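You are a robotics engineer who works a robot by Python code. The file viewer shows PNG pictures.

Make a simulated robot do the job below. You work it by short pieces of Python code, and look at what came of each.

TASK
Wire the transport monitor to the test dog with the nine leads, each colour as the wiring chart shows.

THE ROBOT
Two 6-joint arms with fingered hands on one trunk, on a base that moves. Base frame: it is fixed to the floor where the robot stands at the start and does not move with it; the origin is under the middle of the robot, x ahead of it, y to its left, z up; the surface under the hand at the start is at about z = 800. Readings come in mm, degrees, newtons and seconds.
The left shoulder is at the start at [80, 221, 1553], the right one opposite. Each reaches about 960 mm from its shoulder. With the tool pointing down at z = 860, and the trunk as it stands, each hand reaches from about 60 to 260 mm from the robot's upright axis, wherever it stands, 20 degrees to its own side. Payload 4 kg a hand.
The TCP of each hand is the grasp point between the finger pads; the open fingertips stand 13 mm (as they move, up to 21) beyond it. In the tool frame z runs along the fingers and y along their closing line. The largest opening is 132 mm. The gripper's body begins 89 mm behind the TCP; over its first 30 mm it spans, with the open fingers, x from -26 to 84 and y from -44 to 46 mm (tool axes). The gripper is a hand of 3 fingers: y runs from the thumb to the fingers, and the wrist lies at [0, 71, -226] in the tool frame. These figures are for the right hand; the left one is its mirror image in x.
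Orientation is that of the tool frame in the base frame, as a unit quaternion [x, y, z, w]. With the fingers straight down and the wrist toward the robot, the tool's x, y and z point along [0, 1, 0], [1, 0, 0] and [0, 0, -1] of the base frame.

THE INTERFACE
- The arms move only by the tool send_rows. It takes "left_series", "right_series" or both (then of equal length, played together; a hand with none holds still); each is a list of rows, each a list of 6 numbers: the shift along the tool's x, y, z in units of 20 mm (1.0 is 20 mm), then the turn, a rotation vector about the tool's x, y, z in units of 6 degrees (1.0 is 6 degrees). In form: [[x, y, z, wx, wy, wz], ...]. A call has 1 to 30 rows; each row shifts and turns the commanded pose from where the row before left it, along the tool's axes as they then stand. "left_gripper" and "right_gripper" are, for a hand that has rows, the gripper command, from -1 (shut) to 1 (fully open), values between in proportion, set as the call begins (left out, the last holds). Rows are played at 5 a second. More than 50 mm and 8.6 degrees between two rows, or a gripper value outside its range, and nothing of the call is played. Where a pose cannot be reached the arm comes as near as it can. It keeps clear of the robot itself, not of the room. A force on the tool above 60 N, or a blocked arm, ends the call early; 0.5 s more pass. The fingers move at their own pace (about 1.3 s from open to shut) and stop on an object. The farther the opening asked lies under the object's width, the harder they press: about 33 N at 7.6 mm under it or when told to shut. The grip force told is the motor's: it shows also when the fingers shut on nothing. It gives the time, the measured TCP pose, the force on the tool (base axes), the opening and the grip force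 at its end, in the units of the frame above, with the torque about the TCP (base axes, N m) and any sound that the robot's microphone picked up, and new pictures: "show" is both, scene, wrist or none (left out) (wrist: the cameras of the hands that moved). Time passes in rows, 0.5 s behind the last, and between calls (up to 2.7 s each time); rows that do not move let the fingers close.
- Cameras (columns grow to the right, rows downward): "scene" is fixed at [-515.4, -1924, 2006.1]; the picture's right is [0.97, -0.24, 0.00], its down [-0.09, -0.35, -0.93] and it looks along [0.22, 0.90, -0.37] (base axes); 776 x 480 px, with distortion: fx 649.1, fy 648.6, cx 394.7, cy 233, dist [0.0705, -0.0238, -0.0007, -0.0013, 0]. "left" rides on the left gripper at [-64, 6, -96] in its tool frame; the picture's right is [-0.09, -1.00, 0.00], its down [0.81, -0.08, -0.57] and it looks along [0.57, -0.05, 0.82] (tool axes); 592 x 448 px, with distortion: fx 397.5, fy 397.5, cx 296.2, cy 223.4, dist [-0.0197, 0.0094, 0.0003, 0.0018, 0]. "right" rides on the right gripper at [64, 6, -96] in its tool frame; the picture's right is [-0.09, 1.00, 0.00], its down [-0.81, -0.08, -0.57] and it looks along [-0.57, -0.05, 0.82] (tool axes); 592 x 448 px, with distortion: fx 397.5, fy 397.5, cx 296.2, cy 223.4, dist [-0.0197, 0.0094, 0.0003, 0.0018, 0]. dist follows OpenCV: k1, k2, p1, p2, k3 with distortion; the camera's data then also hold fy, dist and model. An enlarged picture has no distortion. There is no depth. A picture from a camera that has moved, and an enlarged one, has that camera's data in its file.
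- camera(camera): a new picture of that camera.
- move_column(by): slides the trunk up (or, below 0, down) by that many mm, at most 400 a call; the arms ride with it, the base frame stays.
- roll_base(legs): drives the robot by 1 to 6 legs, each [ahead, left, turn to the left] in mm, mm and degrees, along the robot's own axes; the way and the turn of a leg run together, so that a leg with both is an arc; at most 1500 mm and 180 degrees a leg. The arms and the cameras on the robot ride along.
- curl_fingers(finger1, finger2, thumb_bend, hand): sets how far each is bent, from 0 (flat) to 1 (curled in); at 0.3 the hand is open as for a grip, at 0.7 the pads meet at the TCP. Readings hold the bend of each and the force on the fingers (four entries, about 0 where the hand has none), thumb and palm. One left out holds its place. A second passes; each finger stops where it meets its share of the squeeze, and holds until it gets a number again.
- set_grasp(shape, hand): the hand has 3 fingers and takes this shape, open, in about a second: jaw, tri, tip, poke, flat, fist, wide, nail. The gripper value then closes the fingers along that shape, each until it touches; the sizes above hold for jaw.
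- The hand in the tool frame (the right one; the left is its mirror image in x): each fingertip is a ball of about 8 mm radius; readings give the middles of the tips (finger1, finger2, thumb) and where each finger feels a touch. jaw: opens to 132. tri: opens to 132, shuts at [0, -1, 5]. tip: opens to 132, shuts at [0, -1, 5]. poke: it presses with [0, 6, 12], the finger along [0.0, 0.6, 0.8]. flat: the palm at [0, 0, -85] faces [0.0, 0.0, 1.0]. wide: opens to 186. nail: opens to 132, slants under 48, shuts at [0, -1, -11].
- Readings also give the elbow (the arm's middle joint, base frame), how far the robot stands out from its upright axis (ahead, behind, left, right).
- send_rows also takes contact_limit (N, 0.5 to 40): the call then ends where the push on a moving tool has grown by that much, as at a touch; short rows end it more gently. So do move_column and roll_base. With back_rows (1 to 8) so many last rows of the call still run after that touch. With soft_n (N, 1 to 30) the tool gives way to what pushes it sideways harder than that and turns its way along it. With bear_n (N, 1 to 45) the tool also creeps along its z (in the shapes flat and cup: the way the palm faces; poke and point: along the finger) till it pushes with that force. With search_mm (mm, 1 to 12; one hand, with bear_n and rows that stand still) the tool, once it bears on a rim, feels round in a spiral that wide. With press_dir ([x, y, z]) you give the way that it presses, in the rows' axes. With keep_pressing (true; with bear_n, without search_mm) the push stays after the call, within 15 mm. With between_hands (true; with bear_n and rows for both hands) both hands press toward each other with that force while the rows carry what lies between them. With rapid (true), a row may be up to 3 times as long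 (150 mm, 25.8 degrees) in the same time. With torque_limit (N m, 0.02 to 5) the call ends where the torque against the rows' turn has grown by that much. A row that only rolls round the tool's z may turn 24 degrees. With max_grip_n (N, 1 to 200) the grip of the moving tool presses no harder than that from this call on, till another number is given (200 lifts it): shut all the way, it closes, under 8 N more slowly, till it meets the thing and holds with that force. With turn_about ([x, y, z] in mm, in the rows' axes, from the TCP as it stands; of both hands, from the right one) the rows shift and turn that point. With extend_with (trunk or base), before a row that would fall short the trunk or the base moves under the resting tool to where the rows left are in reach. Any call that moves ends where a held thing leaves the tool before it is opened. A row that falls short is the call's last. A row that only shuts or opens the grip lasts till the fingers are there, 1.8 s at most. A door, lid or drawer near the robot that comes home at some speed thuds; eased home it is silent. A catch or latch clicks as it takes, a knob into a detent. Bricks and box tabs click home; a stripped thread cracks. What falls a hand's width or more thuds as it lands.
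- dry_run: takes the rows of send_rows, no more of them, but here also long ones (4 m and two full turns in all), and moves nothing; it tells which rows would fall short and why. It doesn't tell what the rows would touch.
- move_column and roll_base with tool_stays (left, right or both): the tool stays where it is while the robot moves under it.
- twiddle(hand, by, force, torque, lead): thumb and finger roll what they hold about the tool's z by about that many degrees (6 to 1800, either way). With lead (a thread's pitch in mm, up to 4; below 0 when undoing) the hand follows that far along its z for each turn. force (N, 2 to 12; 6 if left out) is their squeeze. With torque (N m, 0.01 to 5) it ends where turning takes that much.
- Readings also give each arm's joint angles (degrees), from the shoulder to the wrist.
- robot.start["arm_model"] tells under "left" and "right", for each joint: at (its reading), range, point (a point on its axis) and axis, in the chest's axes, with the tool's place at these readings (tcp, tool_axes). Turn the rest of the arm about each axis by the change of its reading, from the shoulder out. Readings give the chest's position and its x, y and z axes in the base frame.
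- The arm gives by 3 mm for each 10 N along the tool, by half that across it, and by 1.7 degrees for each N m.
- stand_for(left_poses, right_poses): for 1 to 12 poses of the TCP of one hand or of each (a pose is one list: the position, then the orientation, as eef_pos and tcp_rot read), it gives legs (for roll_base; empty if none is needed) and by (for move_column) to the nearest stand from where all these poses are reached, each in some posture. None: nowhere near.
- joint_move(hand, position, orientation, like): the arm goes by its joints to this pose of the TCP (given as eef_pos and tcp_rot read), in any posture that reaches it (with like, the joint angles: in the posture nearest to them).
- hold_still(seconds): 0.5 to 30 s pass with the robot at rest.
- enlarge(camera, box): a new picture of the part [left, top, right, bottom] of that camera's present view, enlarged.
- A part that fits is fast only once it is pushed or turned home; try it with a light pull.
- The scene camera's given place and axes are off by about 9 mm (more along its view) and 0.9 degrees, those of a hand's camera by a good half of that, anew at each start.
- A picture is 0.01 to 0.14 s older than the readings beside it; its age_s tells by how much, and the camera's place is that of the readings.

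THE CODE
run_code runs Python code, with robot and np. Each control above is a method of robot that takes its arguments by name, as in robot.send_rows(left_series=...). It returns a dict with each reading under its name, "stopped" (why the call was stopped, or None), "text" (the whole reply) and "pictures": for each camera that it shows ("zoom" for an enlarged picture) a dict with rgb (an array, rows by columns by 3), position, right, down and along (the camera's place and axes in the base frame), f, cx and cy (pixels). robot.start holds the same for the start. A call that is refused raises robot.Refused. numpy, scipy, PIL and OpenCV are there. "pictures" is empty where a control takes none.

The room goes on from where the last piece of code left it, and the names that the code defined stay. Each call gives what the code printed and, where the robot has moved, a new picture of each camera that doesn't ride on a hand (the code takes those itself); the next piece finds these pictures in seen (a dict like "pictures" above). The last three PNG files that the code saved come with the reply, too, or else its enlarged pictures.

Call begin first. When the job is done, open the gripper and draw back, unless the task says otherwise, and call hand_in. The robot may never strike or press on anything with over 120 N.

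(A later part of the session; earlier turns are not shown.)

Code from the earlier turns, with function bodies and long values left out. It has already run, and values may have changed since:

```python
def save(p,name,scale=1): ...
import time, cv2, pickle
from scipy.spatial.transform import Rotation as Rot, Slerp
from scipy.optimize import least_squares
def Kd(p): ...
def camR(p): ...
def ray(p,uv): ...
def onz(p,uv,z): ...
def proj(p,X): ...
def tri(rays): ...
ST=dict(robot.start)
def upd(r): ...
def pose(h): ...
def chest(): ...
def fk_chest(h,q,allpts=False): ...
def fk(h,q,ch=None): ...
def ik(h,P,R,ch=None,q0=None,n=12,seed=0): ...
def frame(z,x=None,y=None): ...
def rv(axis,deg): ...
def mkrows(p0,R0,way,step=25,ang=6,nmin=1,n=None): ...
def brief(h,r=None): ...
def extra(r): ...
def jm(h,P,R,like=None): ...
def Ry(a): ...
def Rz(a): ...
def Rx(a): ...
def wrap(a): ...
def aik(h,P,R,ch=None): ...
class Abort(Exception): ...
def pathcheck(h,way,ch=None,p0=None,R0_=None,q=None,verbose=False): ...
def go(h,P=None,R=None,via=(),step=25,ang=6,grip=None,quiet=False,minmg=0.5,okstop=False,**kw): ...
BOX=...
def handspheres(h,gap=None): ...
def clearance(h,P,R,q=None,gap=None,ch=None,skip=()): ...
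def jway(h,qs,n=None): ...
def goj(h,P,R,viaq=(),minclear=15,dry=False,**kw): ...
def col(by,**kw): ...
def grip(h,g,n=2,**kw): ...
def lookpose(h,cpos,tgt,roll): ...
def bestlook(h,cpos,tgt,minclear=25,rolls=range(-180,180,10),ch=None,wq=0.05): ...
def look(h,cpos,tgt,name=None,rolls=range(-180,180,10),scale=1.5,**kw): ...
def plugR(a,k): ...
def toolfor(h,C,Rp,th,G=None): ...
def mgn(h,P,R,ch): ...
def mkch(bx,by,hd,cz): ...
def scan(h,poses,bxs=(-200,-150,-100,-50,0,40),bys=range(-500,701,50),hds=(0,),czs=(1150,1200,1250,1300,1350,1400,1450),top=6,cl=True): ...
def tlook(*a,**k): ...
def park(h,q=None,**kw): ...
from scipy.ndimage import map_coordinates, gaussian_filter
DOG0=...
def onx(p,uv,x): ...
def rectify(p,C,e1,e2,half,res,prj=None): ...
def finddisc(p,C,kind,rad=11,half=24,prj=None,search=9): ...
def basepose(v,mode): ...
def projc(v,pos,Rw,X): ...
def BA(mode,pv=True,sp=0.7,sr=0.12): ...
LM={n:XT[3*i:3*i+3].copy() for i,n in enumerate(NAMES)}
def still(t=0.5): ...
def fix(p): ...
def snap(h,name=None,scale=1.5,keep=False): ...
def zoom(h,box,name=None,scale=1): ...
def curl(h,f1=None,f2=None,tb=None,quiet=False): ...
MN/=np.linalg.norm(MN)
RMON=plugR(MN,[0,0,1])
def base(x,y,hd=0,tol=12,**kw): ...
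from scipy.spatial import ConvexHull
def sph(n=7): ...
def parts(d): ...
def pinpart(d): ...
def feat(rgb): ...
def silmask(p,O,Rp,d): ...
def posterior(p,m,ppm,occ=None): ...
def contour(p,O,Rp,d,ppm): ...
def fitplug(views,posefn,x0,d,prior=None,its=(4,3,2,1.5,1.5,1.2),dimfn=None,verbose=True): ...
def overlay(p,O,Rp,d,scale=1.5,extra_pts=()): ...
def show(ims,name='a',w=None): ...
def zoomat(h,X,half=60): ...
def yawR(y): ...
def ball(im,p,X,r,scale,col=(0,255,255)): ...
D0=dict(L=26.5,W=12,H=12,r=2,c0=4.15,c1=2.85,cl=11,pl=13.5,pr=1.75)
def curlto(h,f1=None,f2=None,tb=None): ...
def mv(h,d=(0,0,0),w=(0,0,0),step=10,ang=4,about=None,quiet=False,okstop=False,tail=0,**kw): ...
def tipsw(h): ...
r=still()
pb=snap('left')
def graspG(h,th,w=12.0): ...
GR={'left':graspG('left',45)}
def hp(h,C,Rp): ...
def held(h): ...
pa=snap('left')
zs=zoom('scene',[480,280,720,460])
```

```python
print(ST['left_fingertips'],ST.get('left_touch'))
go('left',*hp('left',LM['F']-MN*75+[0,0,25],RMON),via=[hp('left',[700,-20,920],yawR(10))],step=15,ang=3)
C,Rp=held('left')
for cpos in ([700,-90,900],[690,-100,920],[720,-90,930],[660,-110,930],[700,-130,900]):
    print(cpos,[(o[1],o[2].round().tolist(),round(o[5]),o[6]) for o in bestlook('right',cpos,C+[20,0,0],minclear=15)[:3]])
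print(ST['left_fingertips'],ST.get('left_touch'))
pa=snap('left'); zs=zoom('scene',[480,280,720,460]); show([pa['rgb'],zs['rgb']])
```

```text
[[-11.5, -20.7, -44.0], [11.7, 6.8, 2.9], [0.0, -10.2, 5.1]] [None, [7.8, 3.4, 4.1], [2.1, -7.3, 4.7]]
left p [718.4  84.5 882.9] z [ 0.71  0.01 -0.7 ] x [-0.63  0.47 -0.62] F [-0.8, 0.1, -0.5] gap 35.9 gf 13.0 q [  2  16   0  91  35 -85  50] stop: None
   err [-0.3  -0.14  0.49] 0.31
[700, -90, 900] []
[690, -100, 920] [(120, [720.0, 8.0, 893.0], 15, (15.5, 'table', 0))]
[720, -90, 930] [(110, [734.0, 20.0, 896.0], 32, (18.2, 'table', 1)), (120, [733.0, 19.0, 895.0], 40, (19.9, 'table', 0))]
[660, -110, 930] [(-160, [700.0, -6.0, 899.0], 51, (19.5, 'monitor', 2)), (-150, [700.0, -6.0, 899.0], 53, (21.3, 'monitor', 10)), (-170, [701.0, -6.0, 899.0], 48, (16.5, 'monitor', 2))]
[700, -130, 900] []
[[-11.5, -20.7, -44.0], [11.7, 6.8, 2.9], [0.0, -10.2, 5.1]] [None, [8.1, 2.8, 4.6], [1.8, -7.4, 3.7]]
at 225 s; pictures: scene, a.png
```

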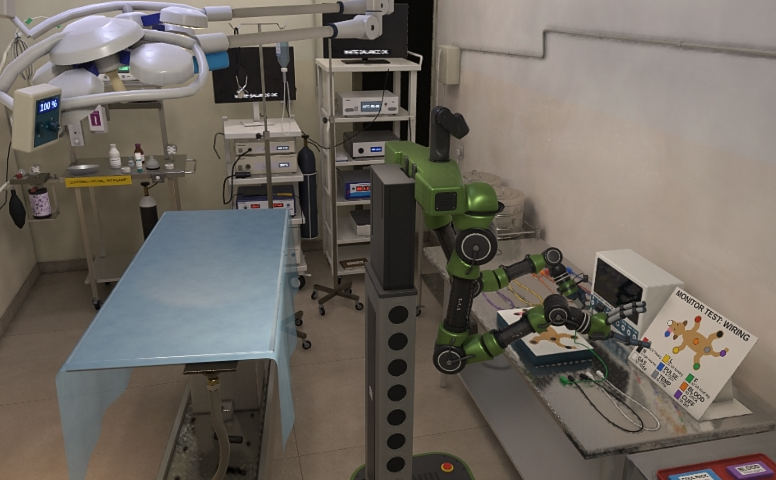

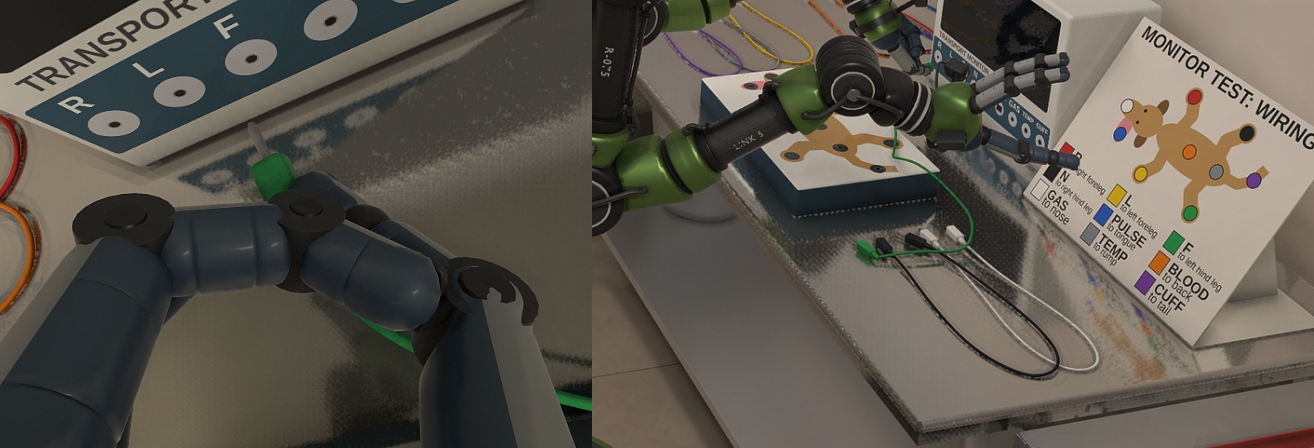

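```python
def armdist(hA,PA,RA,qA,hB):
    PB,RB=pose(hB); qB=np.array(ST[hB+'_joint angles'])
    def S_(h,P,R,q):
        L=handspheres(h); pts=fk(h,q)[2]
        ex=[pts[3]+(pts[5]-pts[3])*t for t in (0,.25,.5,.75)]
        return np.vstack([P+L[:,:3]@R.T,ex]),np.r_[L[:,3],[70,55,50,45]]
    A,ra=S_(hA,PA,RA,qA);B,rb=S_(hB,PB,RB,qB)
    return (np.linalg.norm(A[:,None]-B[None],axis=2)-ra[:,None]-rb[None]).min().round()
for cpos in ([660,-220,980],[640,-200,950],[680,-250,1000],[620,-250,980]):
    print(cpos,[(o[1],o[2].round().tolist(),round(o[5]),o[6],armdist('right',o[2],o[3],o[4],'left')) for o in bestlook('right',cpos,C+[20,0,0],minclear=25)[:4]])
```

```text
[660, -220, 980] [(90, [690.0, -114.0, 944.0], 39, (36.6, 'chart1', 0), np.float64(113.0)), (80, [690.0, -114.0, 945.0], 38, (31.3, 'chart1', 0), np.float64(111.0)), (70, [689.0, -114.0, 945.0], 37, (31.0, 'chart1', 3), np.float64(110.0)), (100, [690.0, -114.0, 944.0], 43, (32.2, 'dog', 7), np.float64(117.0))]
[640, -200, 950] [(-170, [676.0, -94.0, 920.0], 34, (35.4, 'chart2', 10), np.float64(97.0)), (-160, [675.0, -94.0, 920.0], 39, (30.3, 'chart2', 10), np.float64(92.0)), (-180, [676.0, -94.0, 920.0], 29, (39.6, 'monitor', 2), np.float64(103.0)), (-150, [675.0, -94.0, 920.0], 44, (29.4, 'chart2', 10), np.float64(90.0))]
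[680, -250, 1000] [(90, [701.0, -143.0, 961.0], 46, (33.2, 'chart1', 0), np.float64(143.0)), (100, [701.0, -144.0, 960.0], 52, (38.4, 'chart1', 0), np.float64(146.0)), (80, [701.0, -143.0, 961.0], 43, (31.6, 'chart1', 1), np.float64(140.0)), (110, [701.0, -144.0, 960.0], 58, (47.8, 'chart1', 0), np.float64(151.0))]
[620, -250, 980] [(80, [659.0, -146.0, 948.0], 35, (36.4, 'dog', 7), np.float64(147.0)), (90, [659.0, -146.0, 948.0], 36, (30.2, 'dog', 6), np.float64(149.0)), (70, [659.0, -146.0, 949.0], 37, (36.6, 'table', 18), np.float64(147.0)), (100, [659.0, -146.0, 948.0], 38, (25.6, 'dog', 6), np.float64(152.0))]
at 225 s; pictures: none, as the robot has not moved
```

```python
curlto('right',0.5,0.5,0.5)
look('right',[680,-260,1020],C+[20,0,0],rolls=[100,110]); still()
VR=snap('right'); ZR=zoomat('right',C+[8,0,0],38); ZL=zoomat('left',C+[15,0,0],80)
show([VR['rgb']],'a'); show([ZR['rgb'],ZL['rgb']],'b')
```

```text
bend [0.5, 0.5, 0.5] tips [[12.0, 41.1, 5.4], [-11.7, 40.7, 5.7], [-0.4, -42.4, 3.5]]
roll 100 P [ 700.24 -155.09  976.05]
goj right [  1.   9.   0.  88. 107. -53.  72.] clear (54.2, 'chart2', 0) zmin 971.0 zmax 1121.0
at 234 s; pictures: scene, a.png, b.png
```

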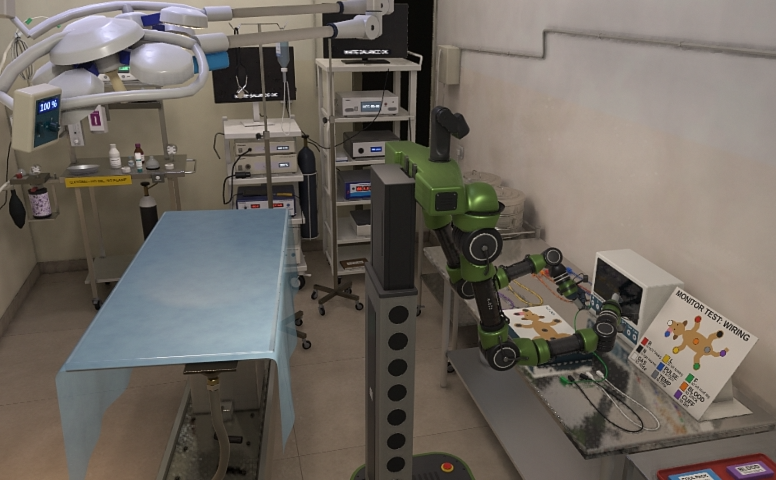

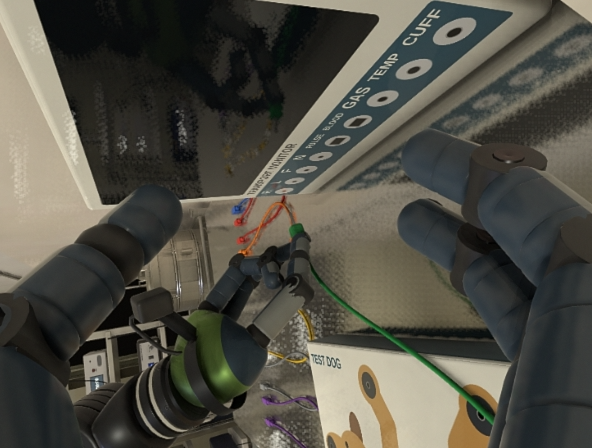

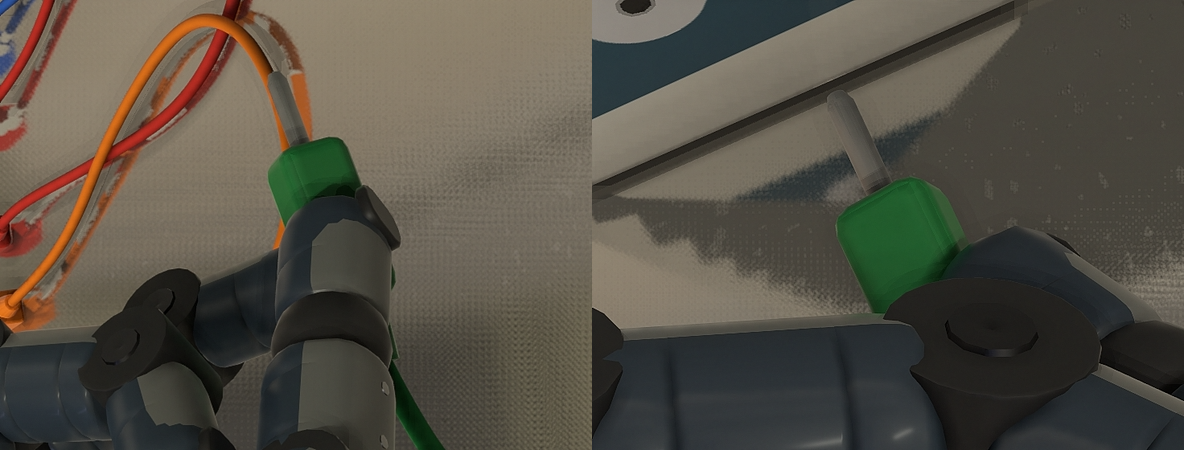

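```python
tip,e1=tri([ray(ZR,(277,72)),ray(ZL,(245,91))]); bs,e2=tri([ray(ZR,(299,146)),ray(ZL,(286,188))])
a=(tip-bs); print(tip,e1,bs,e2,np.linalg.norm(a)); a/=np.linalg.norm(a)
print('pitch',np.degrees(np.arcsin(a[2])),'yaw',np.degrees(np.arctan2(a[1],a[0])))
C,Rp=held('left'); print(C,tipsw('left'))
d=C-bs; print('pinch along',d@a,'perp',d-a*(d@a))
Z3=zoomat('right',C+[-30,0,40],75); Z4=zoomat('right',C+[0,0,0],20)
show([np.ascontiguousarray(np.rot90(Z3['rgb'],-1)),np.ascontiguousarray(np.rot90(Z4['rgb'],-1))])
```

```text
[751.84  89.65 874.64] [np.float64(0.051460371544765016), np.float64(0.05146037154485238)] [738.82  88.28 873.59] [np.float64(0.05585142175764949), np.float64(0.05585142175771397)] 13.128667735096789
pitch 4.573401606232528 yaw 6.01510815001222
[717.48  87.89 876.34] [[687.56  60.65 914.16]
 [715.1   96.55 876.13]
 [718.53  76.08 876.01]]
pinch along -20.975605398089805 perp [-0.55  1.8   4.42]
at 234 s; pictures: a.png
```

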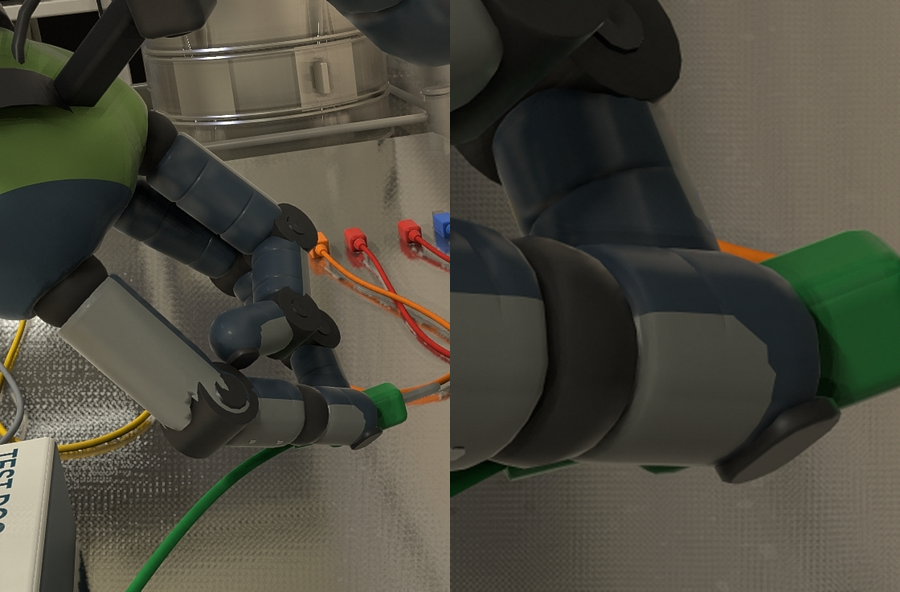

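```python
KIND={n:('dog' if n in DOG0 else 'mon') for n in LM}
def setpose(p,pos,Rw): p['position']=pos; p['right'],p['down'],p['along']=Rw.T; return p
def localize(p,kinds=('dog','mon'),verbose=True,skip=()):
    pos0,Rw0=np.array(p['position']),camR(p); obs=[]
    for n,C in LM.items():
        if KIND[n] not in kinds or n in skip: continue
        d=C-pos0; nrm=MN if KIND[n]=='mon' else np.array([0,0,-1.])
        if d@nrm/np.linalg.norm(d)<0.25: continue
        u=proj(p,C)[0]; H,W=p['rgb'].shape[:2]
        if d@p['along']<40 or not(0<u[0]<W and 0<u[1]<H): continue
        f=finddisc(p,C,KIND[n],search=7)
        if f and f['rms']<0.45 and abs(f['r']-11)<0.6: obs.append((n,f['uv']))
    if not obs:
        if verbose: print('localize',p['hand'],'no discs')
        p['loc']=(np.zeros(3),np.eye(3)); return p
    X=np.array([LM[n] for n,_ in obs]);U=np.array([u for _,u in obs])
    def f(x): return np.r_[((projc(p,pos0+x[:3],Rot.from_rotvec(np.radians(x[3:])).as_matrix()@Rw0,X)-U)/0.15).ravel(),x[:3]/1.5,x[3:]/0.25]
    r=least_squares(f,np.zeros(6),loss='soft_l1'); x=r.x; dR=Rot.from_rotvec(np.radians(x[3:])).as_matrix()
    setpose(p,pos0+x[:3],dR@Rw0); p['loc']=(x[:3],dR)
    if verbose: print('localize',p['hand'],[n for n,_ in obs],x,'rms px',(np.sqrt(np.mean(r.fun[:-6]**2))*.15).round(2))
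    return p
def lzoom(full,X,half):
    z=zoomat(full['hand'],X,half); d,dR=full['loc']; return setpose(z,z['position']+d,dR@camR(z))
def setheld(h,O,Rp):
    P,R=pose(h); HP[h]=(R.T@(O-P),R.T@Rp)
def getheld(h):
    P,R=pose(h); return P+R@HP[h][0],R@HP[h][1]
HP={}
setheld('left',bs,plugR(a,[0,0,1]))
def toplug(h,O,Rp): R=Rp@HP[h][1].T; return np.array(O,float)-R@HP[h][0],R
P,R=toplug('left',LM['F']-MN*(13.2+12),RMON); print(clearance('left',P+MN*25,R,gap=10))
go('left',P,R,step=8,ang=2); still()
FL=localize(snap('left'),('mon',)); FR=localize(snap('right'),('mon',))
O,Rp=getheld('left')
ZL=lzoom(FL,O+8*MN,70); ZR=lzoom(FR,O+8*MN,26)
show([overlay(z,O,Rp,D0,1,[LM['F']]) for z in (ZL,ZR)])
```

```text
(-1.1, 'monitor', 1)
left p [749.1  87.1 860.1] z [ 0.64 -0.05 -0.76] x [-0.64  0.52 -0.57] F [-0.6, 0.3, -0.2] gap 35.9 gf 13.6 q [  4  24   0  77  36 -88  45] stop: None
   err [ 1.35  0.05 -1.7 ] 0.43
localize left ['R', 'L', 'F', 'N'] [-0.35 -0.43  0.98  0.01 -0.01  0.1 ] rms px 0.02
localize right ['R', 'L', 'F', 'N', 'PULSE', 'BLOOD', 'GAS', 'TEMP', 'CUFF'] [-0.42 -0.75  0.45  0.07  0.01  0.11] rms px 0.04
at 236 s; pictures: scene, a.png
```

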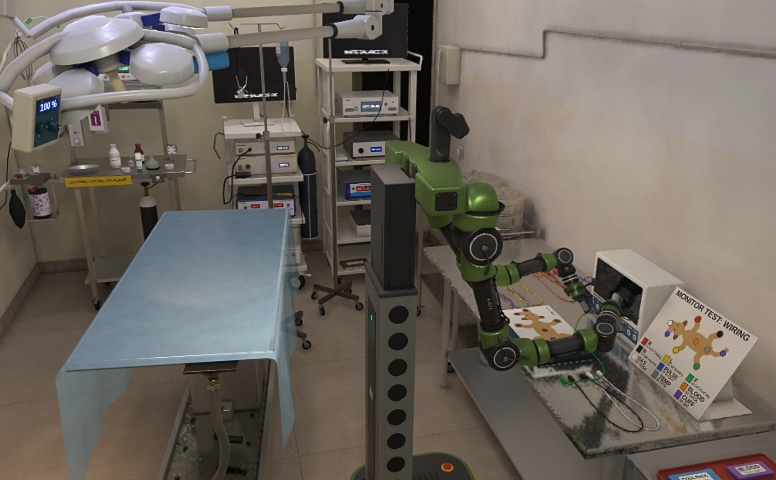

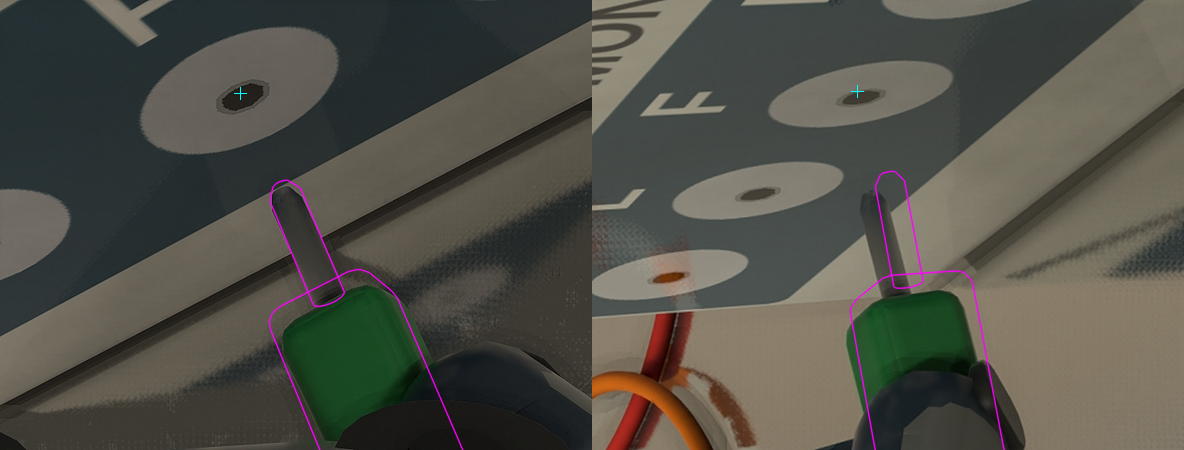

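```python
def grads(p,sig):
    key=('g',round(sig,1))
    if key not in p:
        x=np.log(p['rgb'].astype(np.float32)+10); l=x.mean(2)
        F=[l,2.0*(x[...,0]-l),2.0*(x[...,1]-l),2.0*(x[...,2]-l)]
        p[key]=(np.stack([gaussian_filter(f,sig,order=(0,1)) for f in F],-1)*sig*2.5,np.stack([gaussian_filter(f,sig,order=(1,0)) for f in F],-1)*sig*2.5)
    return p[key]
def gsamp(p,sig,pts,ns):
    gx,gy=grads(p,sig); sh=pts.shape[:-1]; P2=pts.reshape(-1,2).astype(np.float32); N=np.broadcast_to(ns,pts.shape).reshape(-1,2)
    n=len(P2); m=int(np.ceil(n/1000)); Pp=np.zeros((m*1000,2),np.float32); Pp[:n]=P2; Pp=Pp.reshape(m,1000,2)
    a=cv2.remap(gx,Pp[...,0],Pp[...,1],cv2.INTER_LINEAR).reshape(-1,4)[:n]; b=cv2.remap(gy,Pp[...,0],Pp[...,1],cv2.INTER_LINEAR).reshape(-1,4)[:n]
    gn=np.linalg.norm(a*N[:,:1]+b*N[:,1:],axis=1); gt=np.linalg.norm(-a*N[:,1:]+b*N[:,:1],axis=1)
    return np.maximum(gn-gt,0).reshape(sh)
def allparts(d): return parts(d)+[pinpart(d)]
def contour2(p,O,Rp,d,ppm,vis,usepin=True,pinmax=99):
    ps=allparts(d); uvs=[proj(p,O+pt@Rp.T) for pt in ps]; hs=[ConvexHull(u) for u in uvs]; X=[];xs=[];ns=[];ks=[]
    H,W=p['rgb'].shape[:2]
    for k,(u,hl) in enumerate(zip(uvs,hs)):
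        if k==2 and not usepin: continue
        vs=hl.vertices; seg=np.linalg.norm(u[np.roll(vs,-1)]-u[vs],axis=1); cs=np.r_[0,np.cumsum(seg)]
        for s in np.arange(0,cs[-1],0.5*ppm):
            i=np.searchsorted(cs,s,side='right')-1; t=(s-cs[i])/seg[i]; a,b=vs[i],vs[(i+1)%len(vs)]
            x=u[a]*(1-t)+u[b]*t; e=(u[b]-u[a])/seg[i]; n=np.array([e[1],-e[0]]); Xm=ps[k][a]*(1-t)+ps[k][b]*t
            if Xm[0]<-vis or Xm[0]>pinmax or not(3<x[0]<W-3 and 3<x[1]<H-3): continue
            if any((hs[j].equations[:,:2]@(x+n*ppm*.3)+hs[j].equations[:,2]).max()<0.2*ppm for j in range(3) if j!=k): continue
            if p.get('occ') is not None and p['occ'][int(x[1]),int(x[0])]: continue
            X.append(Xm);xs.append(x);ns.append(n);ks.append(k)
    return np.array(X),np.array(xs),np.array(ns),np.array(ks)
def coarse(p,O,Rp,d,vis,rng=5,rots=(-9,-6,-3,0,3,6,9),**kw):
    ppm=p['f']/((O-p['position'])@p['along']); X,xs,ns,ks=contour2(p,O,Rp,d,ppm,vis,**kw); c=proj(p,O)[0]; best=(-1,)
    g=np.arange(-rng,rng+.01,0.35)*ppm; sh=np.stack(np.meshgrid(g,g),-1).reshape(-1,2)
    for ro in rots:
        M=Rz(np.radians(ro))[:2,:2]; x2=(xs-c)@M.T+c; n2=ns@M.T
        s=gsamp(p,max(1.0,0.3*ppm),x2[None]+sh[:,None],n2[None]); s=(s/(s+0.12)).mean(1)-0.002*np.linalg.norm(sh,axis=1)/ppm-0.001*abs(ro); j=s.argmax()
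        if s[j]>best[0]: best=(s[j],X,x2+sh[j],n2,ppm,sh[j]/ppm,ro)
    return best
def fit6(views,O0,Rp0,d,vis,sig=(3,3,3,15,8,8),rng=5,verbose=True,docoarse=True,**kw):
    vis=vis if hasattr(vis,'__len__') else [vis]*len(views); sig=np.array(sig,float)
    pf=lambda x:(O0+Rp0@x[:3],Rp0@Rot.from_rotvec(np.radians(x[3:])).as_matrix())
    def solve(T,x,s,loss):
        def f(x):
            O,Rp=pf(x); return np.concatenate([w*((proj(p,O+X@Rp.T)-tg)*ns).sum(1)/ppm/s for p,X,tg,ns,ppm,w in T if len(X)]+[x/sig])
        return least_squares(f,x,loss=loss,f_scale=1.5)
    x=np.zeros(6); info=[]
    if docoarse:
        T=[]
        for p,v in zip(views,vis):
            b=coarse(p,O0,Rp0,d,v,rng,**kw); T.append((p,b[1],b[2],b[3],b[4],1.0)); info.append((round(b[0],2),b[5].round(1).tolist(),b[6]))
        x=solve(T,x,2.0,'linear').x
    for rg in (1.2,0.9,0.7,0.5,0.4):
        O,Rp=pf(x); T=[]; cnt=[]
        for p,v in zip(views,vis):
            ppm=p['f']/((O-p['position'])@p['along']); X,xs,ns,ks=contour2(p,O,Rp,d,ppm,v,**kw); s=np.arange(-rg,rg+.01,0.04)
            g=gsamp(p,max(0.9,0.13*ppm),xs[:,None]+ns[:,None]*(s*ppm)[None,:,None],ns[:,None])
            j=(g*np.exp(-.5*(s/rg)**2)).argmax(1); gm=g[np.arange(len(j)),j]; good=(gm>0.05)&(j>0)&(j<len(s)-1)
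            T.append((p,X[good],(xs+ns*(s[j]*ppm)[:,None])[good],ns[good],ppm,np.sqrt(gm/(gm+.15))[good])); cnt.append((int(good.sum()),len(X)))
        r=solve(T,x,0.2,'cauchy'); x=r.x
    if verbose: print('fit6',x,'coarse',info,'pts',cnt,'med',(np.median(np.abs(r.fun[:-6]))*.2).round(2))
    return pf(x)
def angs(Rp,Rt):
    return np.degrees(Rot.from_matrix(Rt.T@Rp).as_rotvec())
t=time.time()
O2,Rp2=fit6([ZL,ZR],O,Rp,D0,(8,6)); print(time.time()-t)
print('tip rel socket',RMON.T@(O2+Rp2[:,0]*D0['pl']-LM['F']),'roll,pitch,yaw',angs(Rp2,RMON))
print(tri([ray(ZL,(243,97)),ray(ZR,(861-592,97))])[0]-LM['F'])
show([overlay(z,O2,Rp2,D0,1,[LM['F']]) for z in (ZL,ZR)])
```

```text
fit6 [-2.77 -0.84  2.13 -2.35 -3.29  1.77] coarse [(np.float64(0.66), [0.9, 1.3], -3), (np.float64(0.74), [-1.2, 2.7], -3)] pts [(96, 101), (95, 95)] med 0.07
0.936093807220459
tip rel socket [-13.1   -0.22   0.97] roll,pitch,yaw [-2.34 -2.86  1.71]
[-0.66 -0.17 -0.18]
at 236 s; pictures: a.png
```

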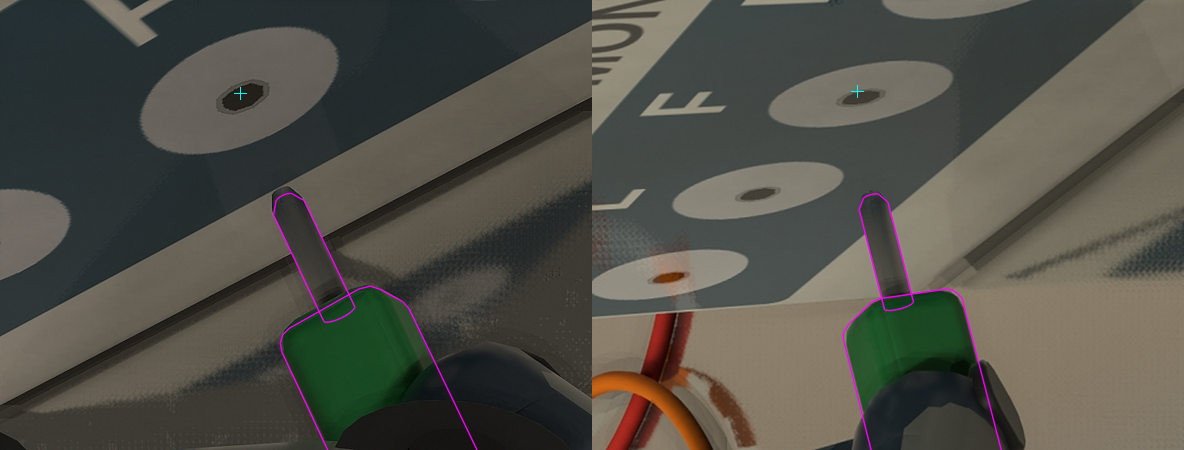

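```python
D0['pl']=14.0; BOX['monitor']=([792,-150,800],[990,190,1030])
OTHER={'left':'right','right':'left'}
def sockR(n,k=None): return RMON if KIND[n]=='mon' else plugR([0,0,-1],k)
def measure(h,n,d,vis=(8,6),rng=4,guess=None,name='a',two=True,**kw):
    still(); O,Rp=guess or getheld(h); kinds=(KIND[n],)
    views=[]
    for hh in ([h,OTHER[h]] if two else [h]):
        F=localize(snap(hh),kinds,verbose=True); tgt=O+Rp[:,0]*7
        dist=(tgt-F['position'])@F['along']; views.append(lzoom(F,tgt,max(22,397.5*21/dist)))
    O2,Rp2=fit6(views,O,Rp,d,vis,rng=rng,**kw); setheld(h,O2,Rp2)
    if name: show([overlay(z,O2,Rp2,d,1,[LM[n]]) for z in views],name)
    global LASTV; LASTV=views
    return O2,Rp2
def report(h,n,d,Rt):
    O,Rp=getheld(h); t=Rt.T@(O+Rp[:,0]*d['pl']-LM[n]); an=angs(Rp,Rt)
    print('tip rel',n,'(axial,lat,up)',t,'roll,pitch,yaw',an); return t,an
def align(h,n,d,Rt,standoff,keeproll=True,step=5,dz=(0,0)):
    O,Rp=getheld(h)
    if keeproll:
        ax=np.cross(Rp[:,0],Rt[:,0]); s=np.linalg.norm(ax); Rn=(Rot.from_rotvec(ax/s*np.arcsin(s)).as_matrix() if s>1e-6 else np.eye(3))@Rp
    else: Rn=Rt
    P,R=toplug(h,LM[n]-Rt[:,0]*(d['pl']+standoff)+Rt[:,1]*dz[0]+Rt[:,2]*dz[1],Rn)
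    return go(h,P,R,step=step,ang=1.5,quiet=True)
setheld('left',O2,Rp2)
align('left','F',D0,RMON,3.5)
measure('left','F',D0); report('left','F',D0,RMON)
```

```text
localize left ['L', 'F', 'N'] [ 1.24 -0.45  1.23 -0.08 -0.09 -0.02] rms px 0.03
localize right ['R', 'L', 'F', 'N', 'PULSE', 'BLOOD', 'GAS', 'TEMP', 'CUFF'] [-0.4  -0.73  0.56  0.06  0.    0.11] rms px 0.06
fit6 [ 1.69 -0.36  0.36  0.11  0.43  0.09] coarse [(np.float64(0.65), [-0.5, -1.9], 0), (np.float64(0.67), [-0.5, -1.5], 0)] pts [(96, 104), (92, 97)] med 0.06
tip rel F (axial,lat,up) [-3.35 -0.13  0.31] roll,pitch,yaw [-1.99 -0.06  0.04]
at 238 s; pictures: scene, a.png
```

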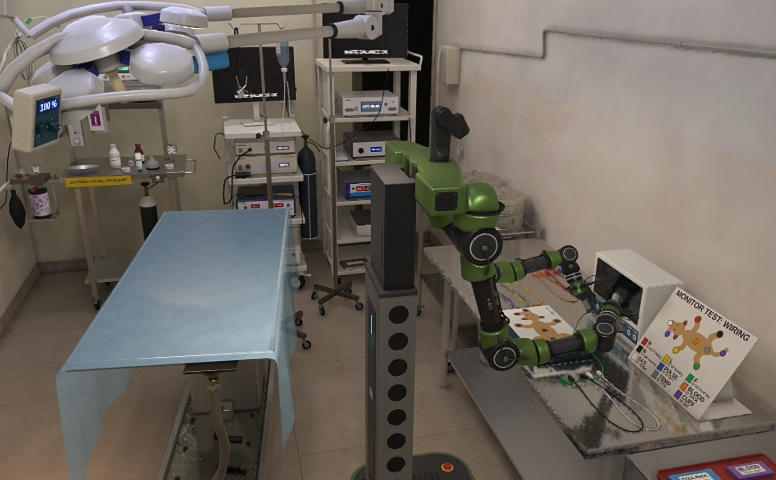

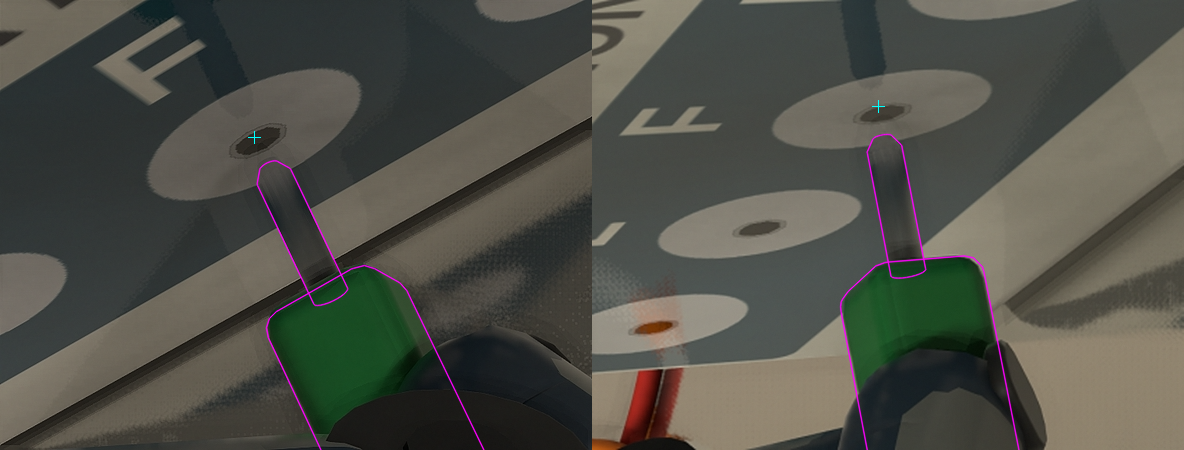

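```python
def rel(h,d,n=1,tail=0,**kw):
    R=pose(h)[1]; row=np.r_[R.T@np.array(d,float)/n/20,0,0,0].tolist()
    r=upd(robot.send_rows(**{h+'_series':[row]*n+[[0]*6]*tail},**kw)); return r
def sounds(r): return [l for l in r['text'].split('\n') if not l.startswith(('left_','right_','clock','trunk travel','robot x','stands out','chest ','left joints','right joints'))]
p0=pose('left')[0]; rel('left',[0,0,-0.35]+MN*2)
tot=2
for i in range(12):
    r=rel('left',MN*1.5,1,3); tot+=1.5; F=RMON.T@np.array(r['left_mean force'])
    print(tot,(RMON.T@(pose('left')[0]-p0)),F,r['left_finger forces'][1::3],r['left_fingertips'][1:],sounds(r))
    if F[0]<-7 or np.abs(F[1:]).max()>5: break
measure('left','F',D0,usepin=False); report('left','F',D0,RMON)
```

```text
3.5 [ 3.69 -0.58  0.8 ] [-0.28 -0.12 -0.16] [13.6, 13.6] [[11.7, 6.8, 2.9], [0.0, -10.2, 5.1]] []
5.0 [ 5.9  -0.22  0.7 ] [-0.16 -0.15 -0.4 ] [13.6, 13.7] [[11.7, 6.8, 2.9], [0.0, -10.2, 5.1]] []
6.5 [ 7.49 -0.76  0.3 ] [-1.1  -0.26 -0.01] [14.3, 14.1] [[11.7, 6.8, 2.9], [0.0, -10.2, 5.1]] []
8.0 [ 7.28 -1.15  0.4 ] [-2.76  0.52 -0.17] [14.8, 14.5] [[11.7, 6.8, 2.9], [0.0, -10.2, 5.1]] []
9.5 [ 8.18 -0.97  1.1 ] [-3.66  0.48  0.3 ] [15.2, 14.8] [[12.3, 7.1, 2.0], [0.0, -10.2, 5.1]] []
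11.0 [11.18 -1.23  1.9 ] [-3.29  0.25  0.39] [14.9, 14.6] [[12.2, 7.7, 3.0], [0.0, -10.2, 5.1]] []
12.5 [11.58 -1.04 -0.4 ] [-3.47  0.37  0.78] [14.9, 14.8] [[11.6, 7.4, 0.8], [0.0, -10.2, 5.1]] []
14.0 [11.59 -0.74  1.  ] [-5.4   0.65  0.53] [16.0, 15.3] [[11.6, 7.4, 0.8], [0.0, -10.2, 5.1]] []
15.5 [14.08 -0.9  -0.2 ] [-6.94  0.57  1.12] [15.7, 15.4] [[12.1, 6.3, 2.5], [0.0, -10.2, 5.1]] []
17.0 [16.3  -0.34  1.2 ] [-8.79  0.09  1.03] [15.9, 15.6] [[12.1, 6.3, 2.5], [-0.6, -11.4, 4.8]] []
localize left ['F', 'N', 'PULSE'] [-1.53  0.44 -0.16 -0.02  0.07  0.12] rms px 0.01
localize right ['N', 'PULSE', 'BLOOD', 'GAS', 'TEMP', 'CUFF'] [-0.53  0.95 -0.4   0.09  0.07  0.04] rms px 0.03
fit6 [-4.49  0.5  -2.   -0.25  3.78  0.18] coarse [(np.float64(0.7), [2.0, 3.7], 3), (np.float64(0.66), [2.3, 3.7], 3)] pts [(50, 51), (42, 43)] med 0.1
tip rel F (axial,lat,up) [ 8.35 -0.17 -1.6 ] roll,pitch,yaw [-2.44  4.07 -0.01]
at 248 s; pictures: scene, a.png
```

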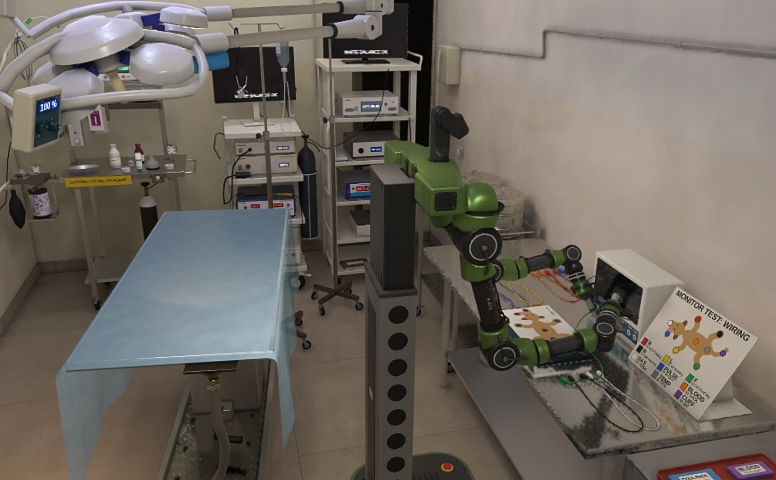

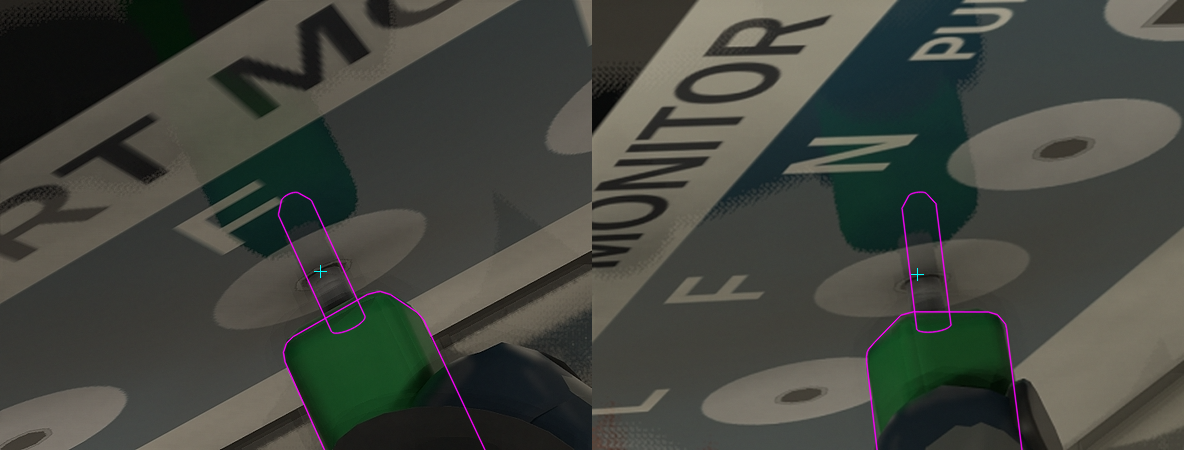

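```python
rel('left',[0,0,-0.7])
for i in range(10):
    r=rel('left',MN*1.5,1,3); tot+=1.5; F=RMON.T@np.array(r['left_mean force'])
    print(tot,(RMON.T@(pose('left')[0]-p0)),F,r['left_finger forces'][1::3],r['left_fingertips'][1:],sounds(r))
    if F[0]<-15 or np.abs(F[1:]).max()>5 or sounds(r): break
measure('left','F',D0,usepin=False,guess=(LM['F']-MN*2,getheld('left')[1])); report('left','F',D0,RMON)
```

```text
18.5 [15.78 -1.03 -0.5 ] [-10.39   1.14   1.84] [17.1, 16.0] [[12.1, 6.3, 2.5], [-0.6, -11.4, 4.8]] []
20.0 [17.81  0.53  0.9 ] [-8.13  0.32  1.41] [15.7, 15.2] [[12.1, 6.3, 2.5], [-0.6, -11.4, 4.8]] ['heard: snap']
localize left ['N', 'PULSE'] [ 0.02 -0.66 -0.06 -0.06 -0.    0.09] rms px 0.01
localize right ['N', 'PULSE', 'BLOOD', 'GAS', 'TEMP', 'CUFF'] [-0.55  0.95 -0.35  0.08  0.07  0.02] rms px 0.03
fit6 [-0.5  -0.25 -0.7  -0.29  0.08  0.74] coarse [(np.float64(0.8), [0.6, 0.6], -3), (np.float64(0.87), [0.6, 0.9], -6)] pts [(48, 50), (43, 43)] med 0.1
tip rel F (axial,lat,up) [11.41 -0.1  -1.69] roll,pitch,yaw [-2.46  4.2   0.83]
at 250 s; pictures: scene, a.png
```

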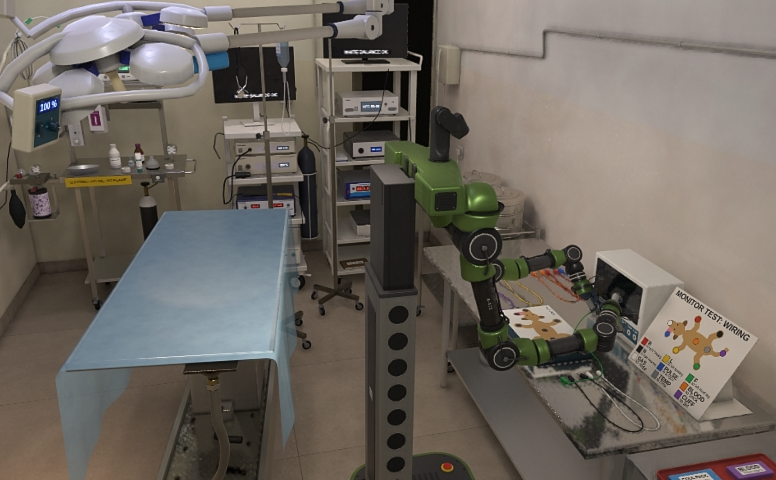

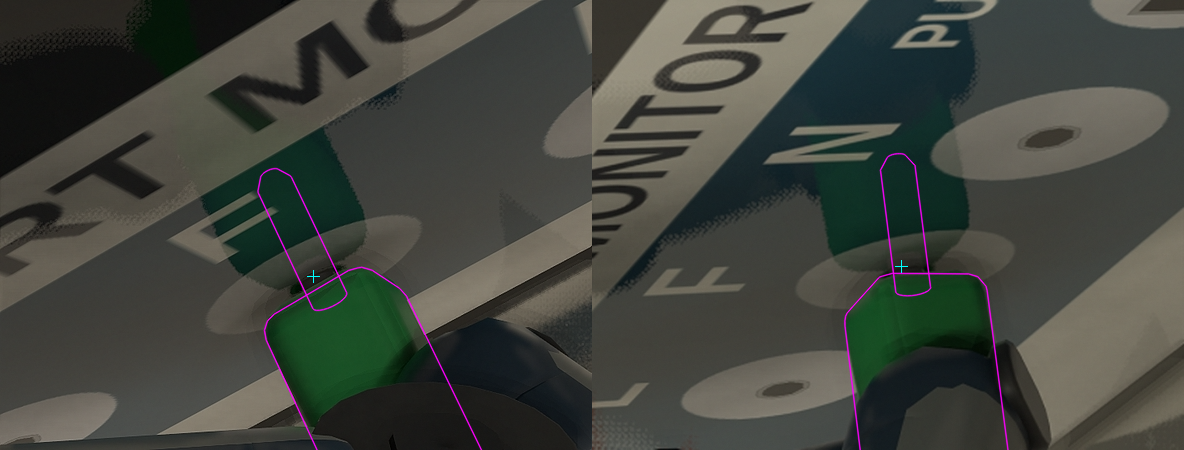

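```python
for i in range(4):
    r=rel('left',MN*1.2,1,3); tot+=1.2; F=RMON.T@np.array(r['left_mean force'])
    print(tot,(RMON.T@(pose('left')[0]-p0)),F,r['left_finger forces'][1::3],r['left_fingertips'][1:],sounds(r))
    if F[0]<-14 or np.abs(F[1:]).max()>5: break
measure('left','F',D0,usepin=False,guess=(LM['F']-MN*1,getheld('left')[1])); report('left','F',D0,RMON)
for i in range(10):
    r=rel('left',-MN*1.2,1,3); tot-=1.2; F=RMON.T@np.array(r['left_mean force'])
    print(tot,F,sounds(r))
    if F[0]>1.5: break
measure('left','F',D0,usepin=False,guess=(LM['F']-MN*1,getheld('left')[1]),name='b'); report('left','F',D0,RMON)
```

```text
21.2 [18.98 -1.    0.4 ] [-8.26  0.86  1.41] [16.5, 15.3] [[12.1, 6.3, 2.5], [-0.6, -11.4, 4.8]] []
22.4 [19.48 -1.01  0.6 ] [-9.12  1.68  1.48] [17.2, 15.4] [[12.1, 6.3, 2.5], [-0.6, -11.4, 4.8]] []
23.599999999999998 [19.98 -1.12  0.1 ] [-9.88  1.98  1.3 ] [17.5, 15.6] [[12.1, 6.3, 2.5], [-0.6, -11.4, 4.8]] []
24.799999999999997 [20.29 -0.73  0.1 ] [-12.6    1.27   1.62] [17.5, 15.8] [[12.1, 6.3, 2.5], [-0.6, -11.4, 4.8]] []
localize left ['N', 'PULSE'] [-0.52  0.72  0.86  0.01  0.02  0.02] rms px 0.01
localize right ['N', 'PULSE', 'BLOOD', 'GAS', 'TEMP', 'CUFF'] [-0.52  1.06 -0.4  -0.11  0.06  0.04] rms px 0.04
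fit6 [-0.   -0.31 -0.4   0.69 -0.4  -0.74] coarse [(np.float64(0.81), [0.2, -0.1], 0), (np.float64(0.86), [0.2, 0.2], -3)] pts [(47, 50), (44, 44)] med 0.08
tip rel F (axial,lat,up) [12.94 -0.3  -1.35] roll,pitch,yaw [-1.91  3.95  0.18]
23.599999999999998 [-11.28   2.22   1.86] []
22.4 [-9.22  1.01  1.06] []
21.2 [-6.49  0.77  0.95] []
20.0 [-4.22  0.28  1.72] []
18.8 [-2.07  1.08  1.7 ] []
17.6 [-0.44  1.23  2.59] []
16.400000000000002 [3.32 0.82 1.93] []
localize left ['N', 'PULSE'] [-0.53 -0.37  1.08 -0.09  0.01  0.11] rms px 0.02
localize right ['N', 'PULSE', 'BLOOD', 'GAS', 'TEMP', 'CUFF'] [ 0.08 -0.28 -0.09  0.03 -0.    0.09] rms px 0.02
fit6 [-0.06 -0.25 -0.66 -0.64 -1.29 -0.18] coarse [(np.float64(0.83), [0.2, 0.2], -3), (np.float64(0.85), [0.6, 0.2], -3)] pts [(50, 50), (44, 44)] med 0.1
tip rel F (axial,lat,up) [12.89 -0.32 -1.17] roll,pitch,yaw [-2.54  2.15 -0.13]
at 261 s; pictures: scene, a.png, b.png
```

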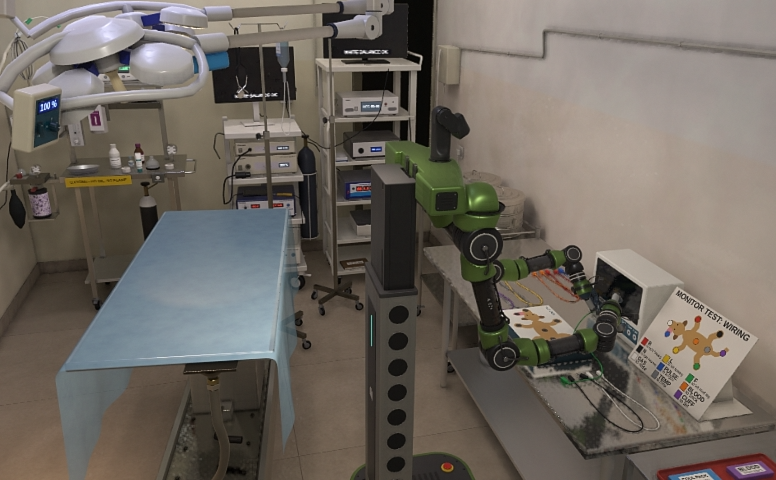

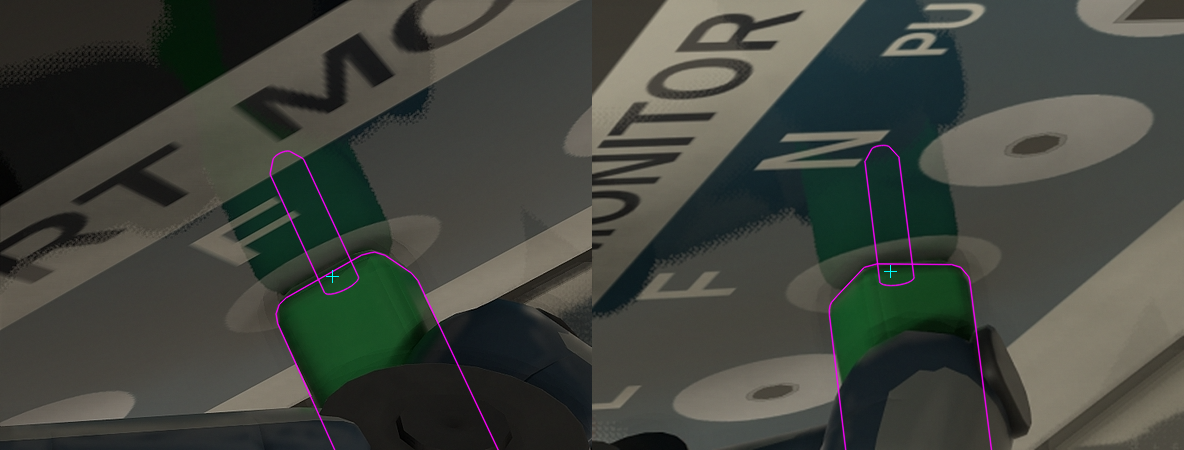

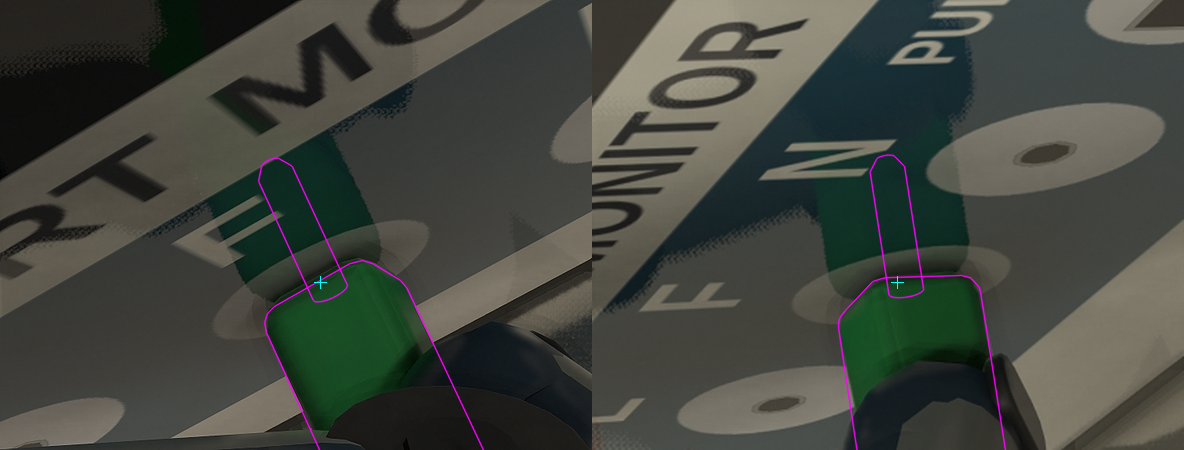

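```python
rel('left',MN*1.2+[0,0,0.7],1,2)
curl('left',None,0.64,0.64); print(ST['left_mean force'])
mv('left',-MN*12+[0,0,25],step=6,quiet=True); mv('left',-MN*40+[0,0,60],quiet=True); still()
FR=localize(snap('right'),('mon',)); FL=snap('left')
z=lzoom(FR,LM['F']-MN*15,40)
O,Rp=fit6([z],LM['F']-MN*1.1,RMON,D0,40,usepin=False,sig=(3,.3,.3,5,3,3)); print(RMON.T@(O-LM['F']),angs(Rp,RMON))
zs=zoom('scene',[480,280,720,460])
show([overlay(z,O,Rp,D0,1),zs['rgb']])
```

```text
{'finger2': 0.64, 'thumb_bend': 0.64} tips [[-11.5, -20.7, -44.0], [12.1, 17.5, 4.7], [0.2, -20.1, 3.7]] bend [1.0, 0.64, 0.63] ff [0.0, 0.1, 0.0, 0.1, 0.0, 0.0] gf 0.1 gap 34.1
[0.3, -0.27, 0.28]
localize right ['R', 'N', 'PULSE', 'BLOOD', 'GAS', 'TEMP', 'CUFF'] [-0.01 -0.3   0.09  0.01 -0.    0.07] rms px 0.03
fit6 [-0.05 -0.05 -0.38 -5.63 -1.7  -0.66] coarse [(np.float64(0.78), [0.6, -0.1], 0)] pts [(179, 187)] med 0.04
[-1.15 -0.05 -0.38] [-5.63 -1.7  -0.66]
at 268 s; pictures: scene, a.png
```

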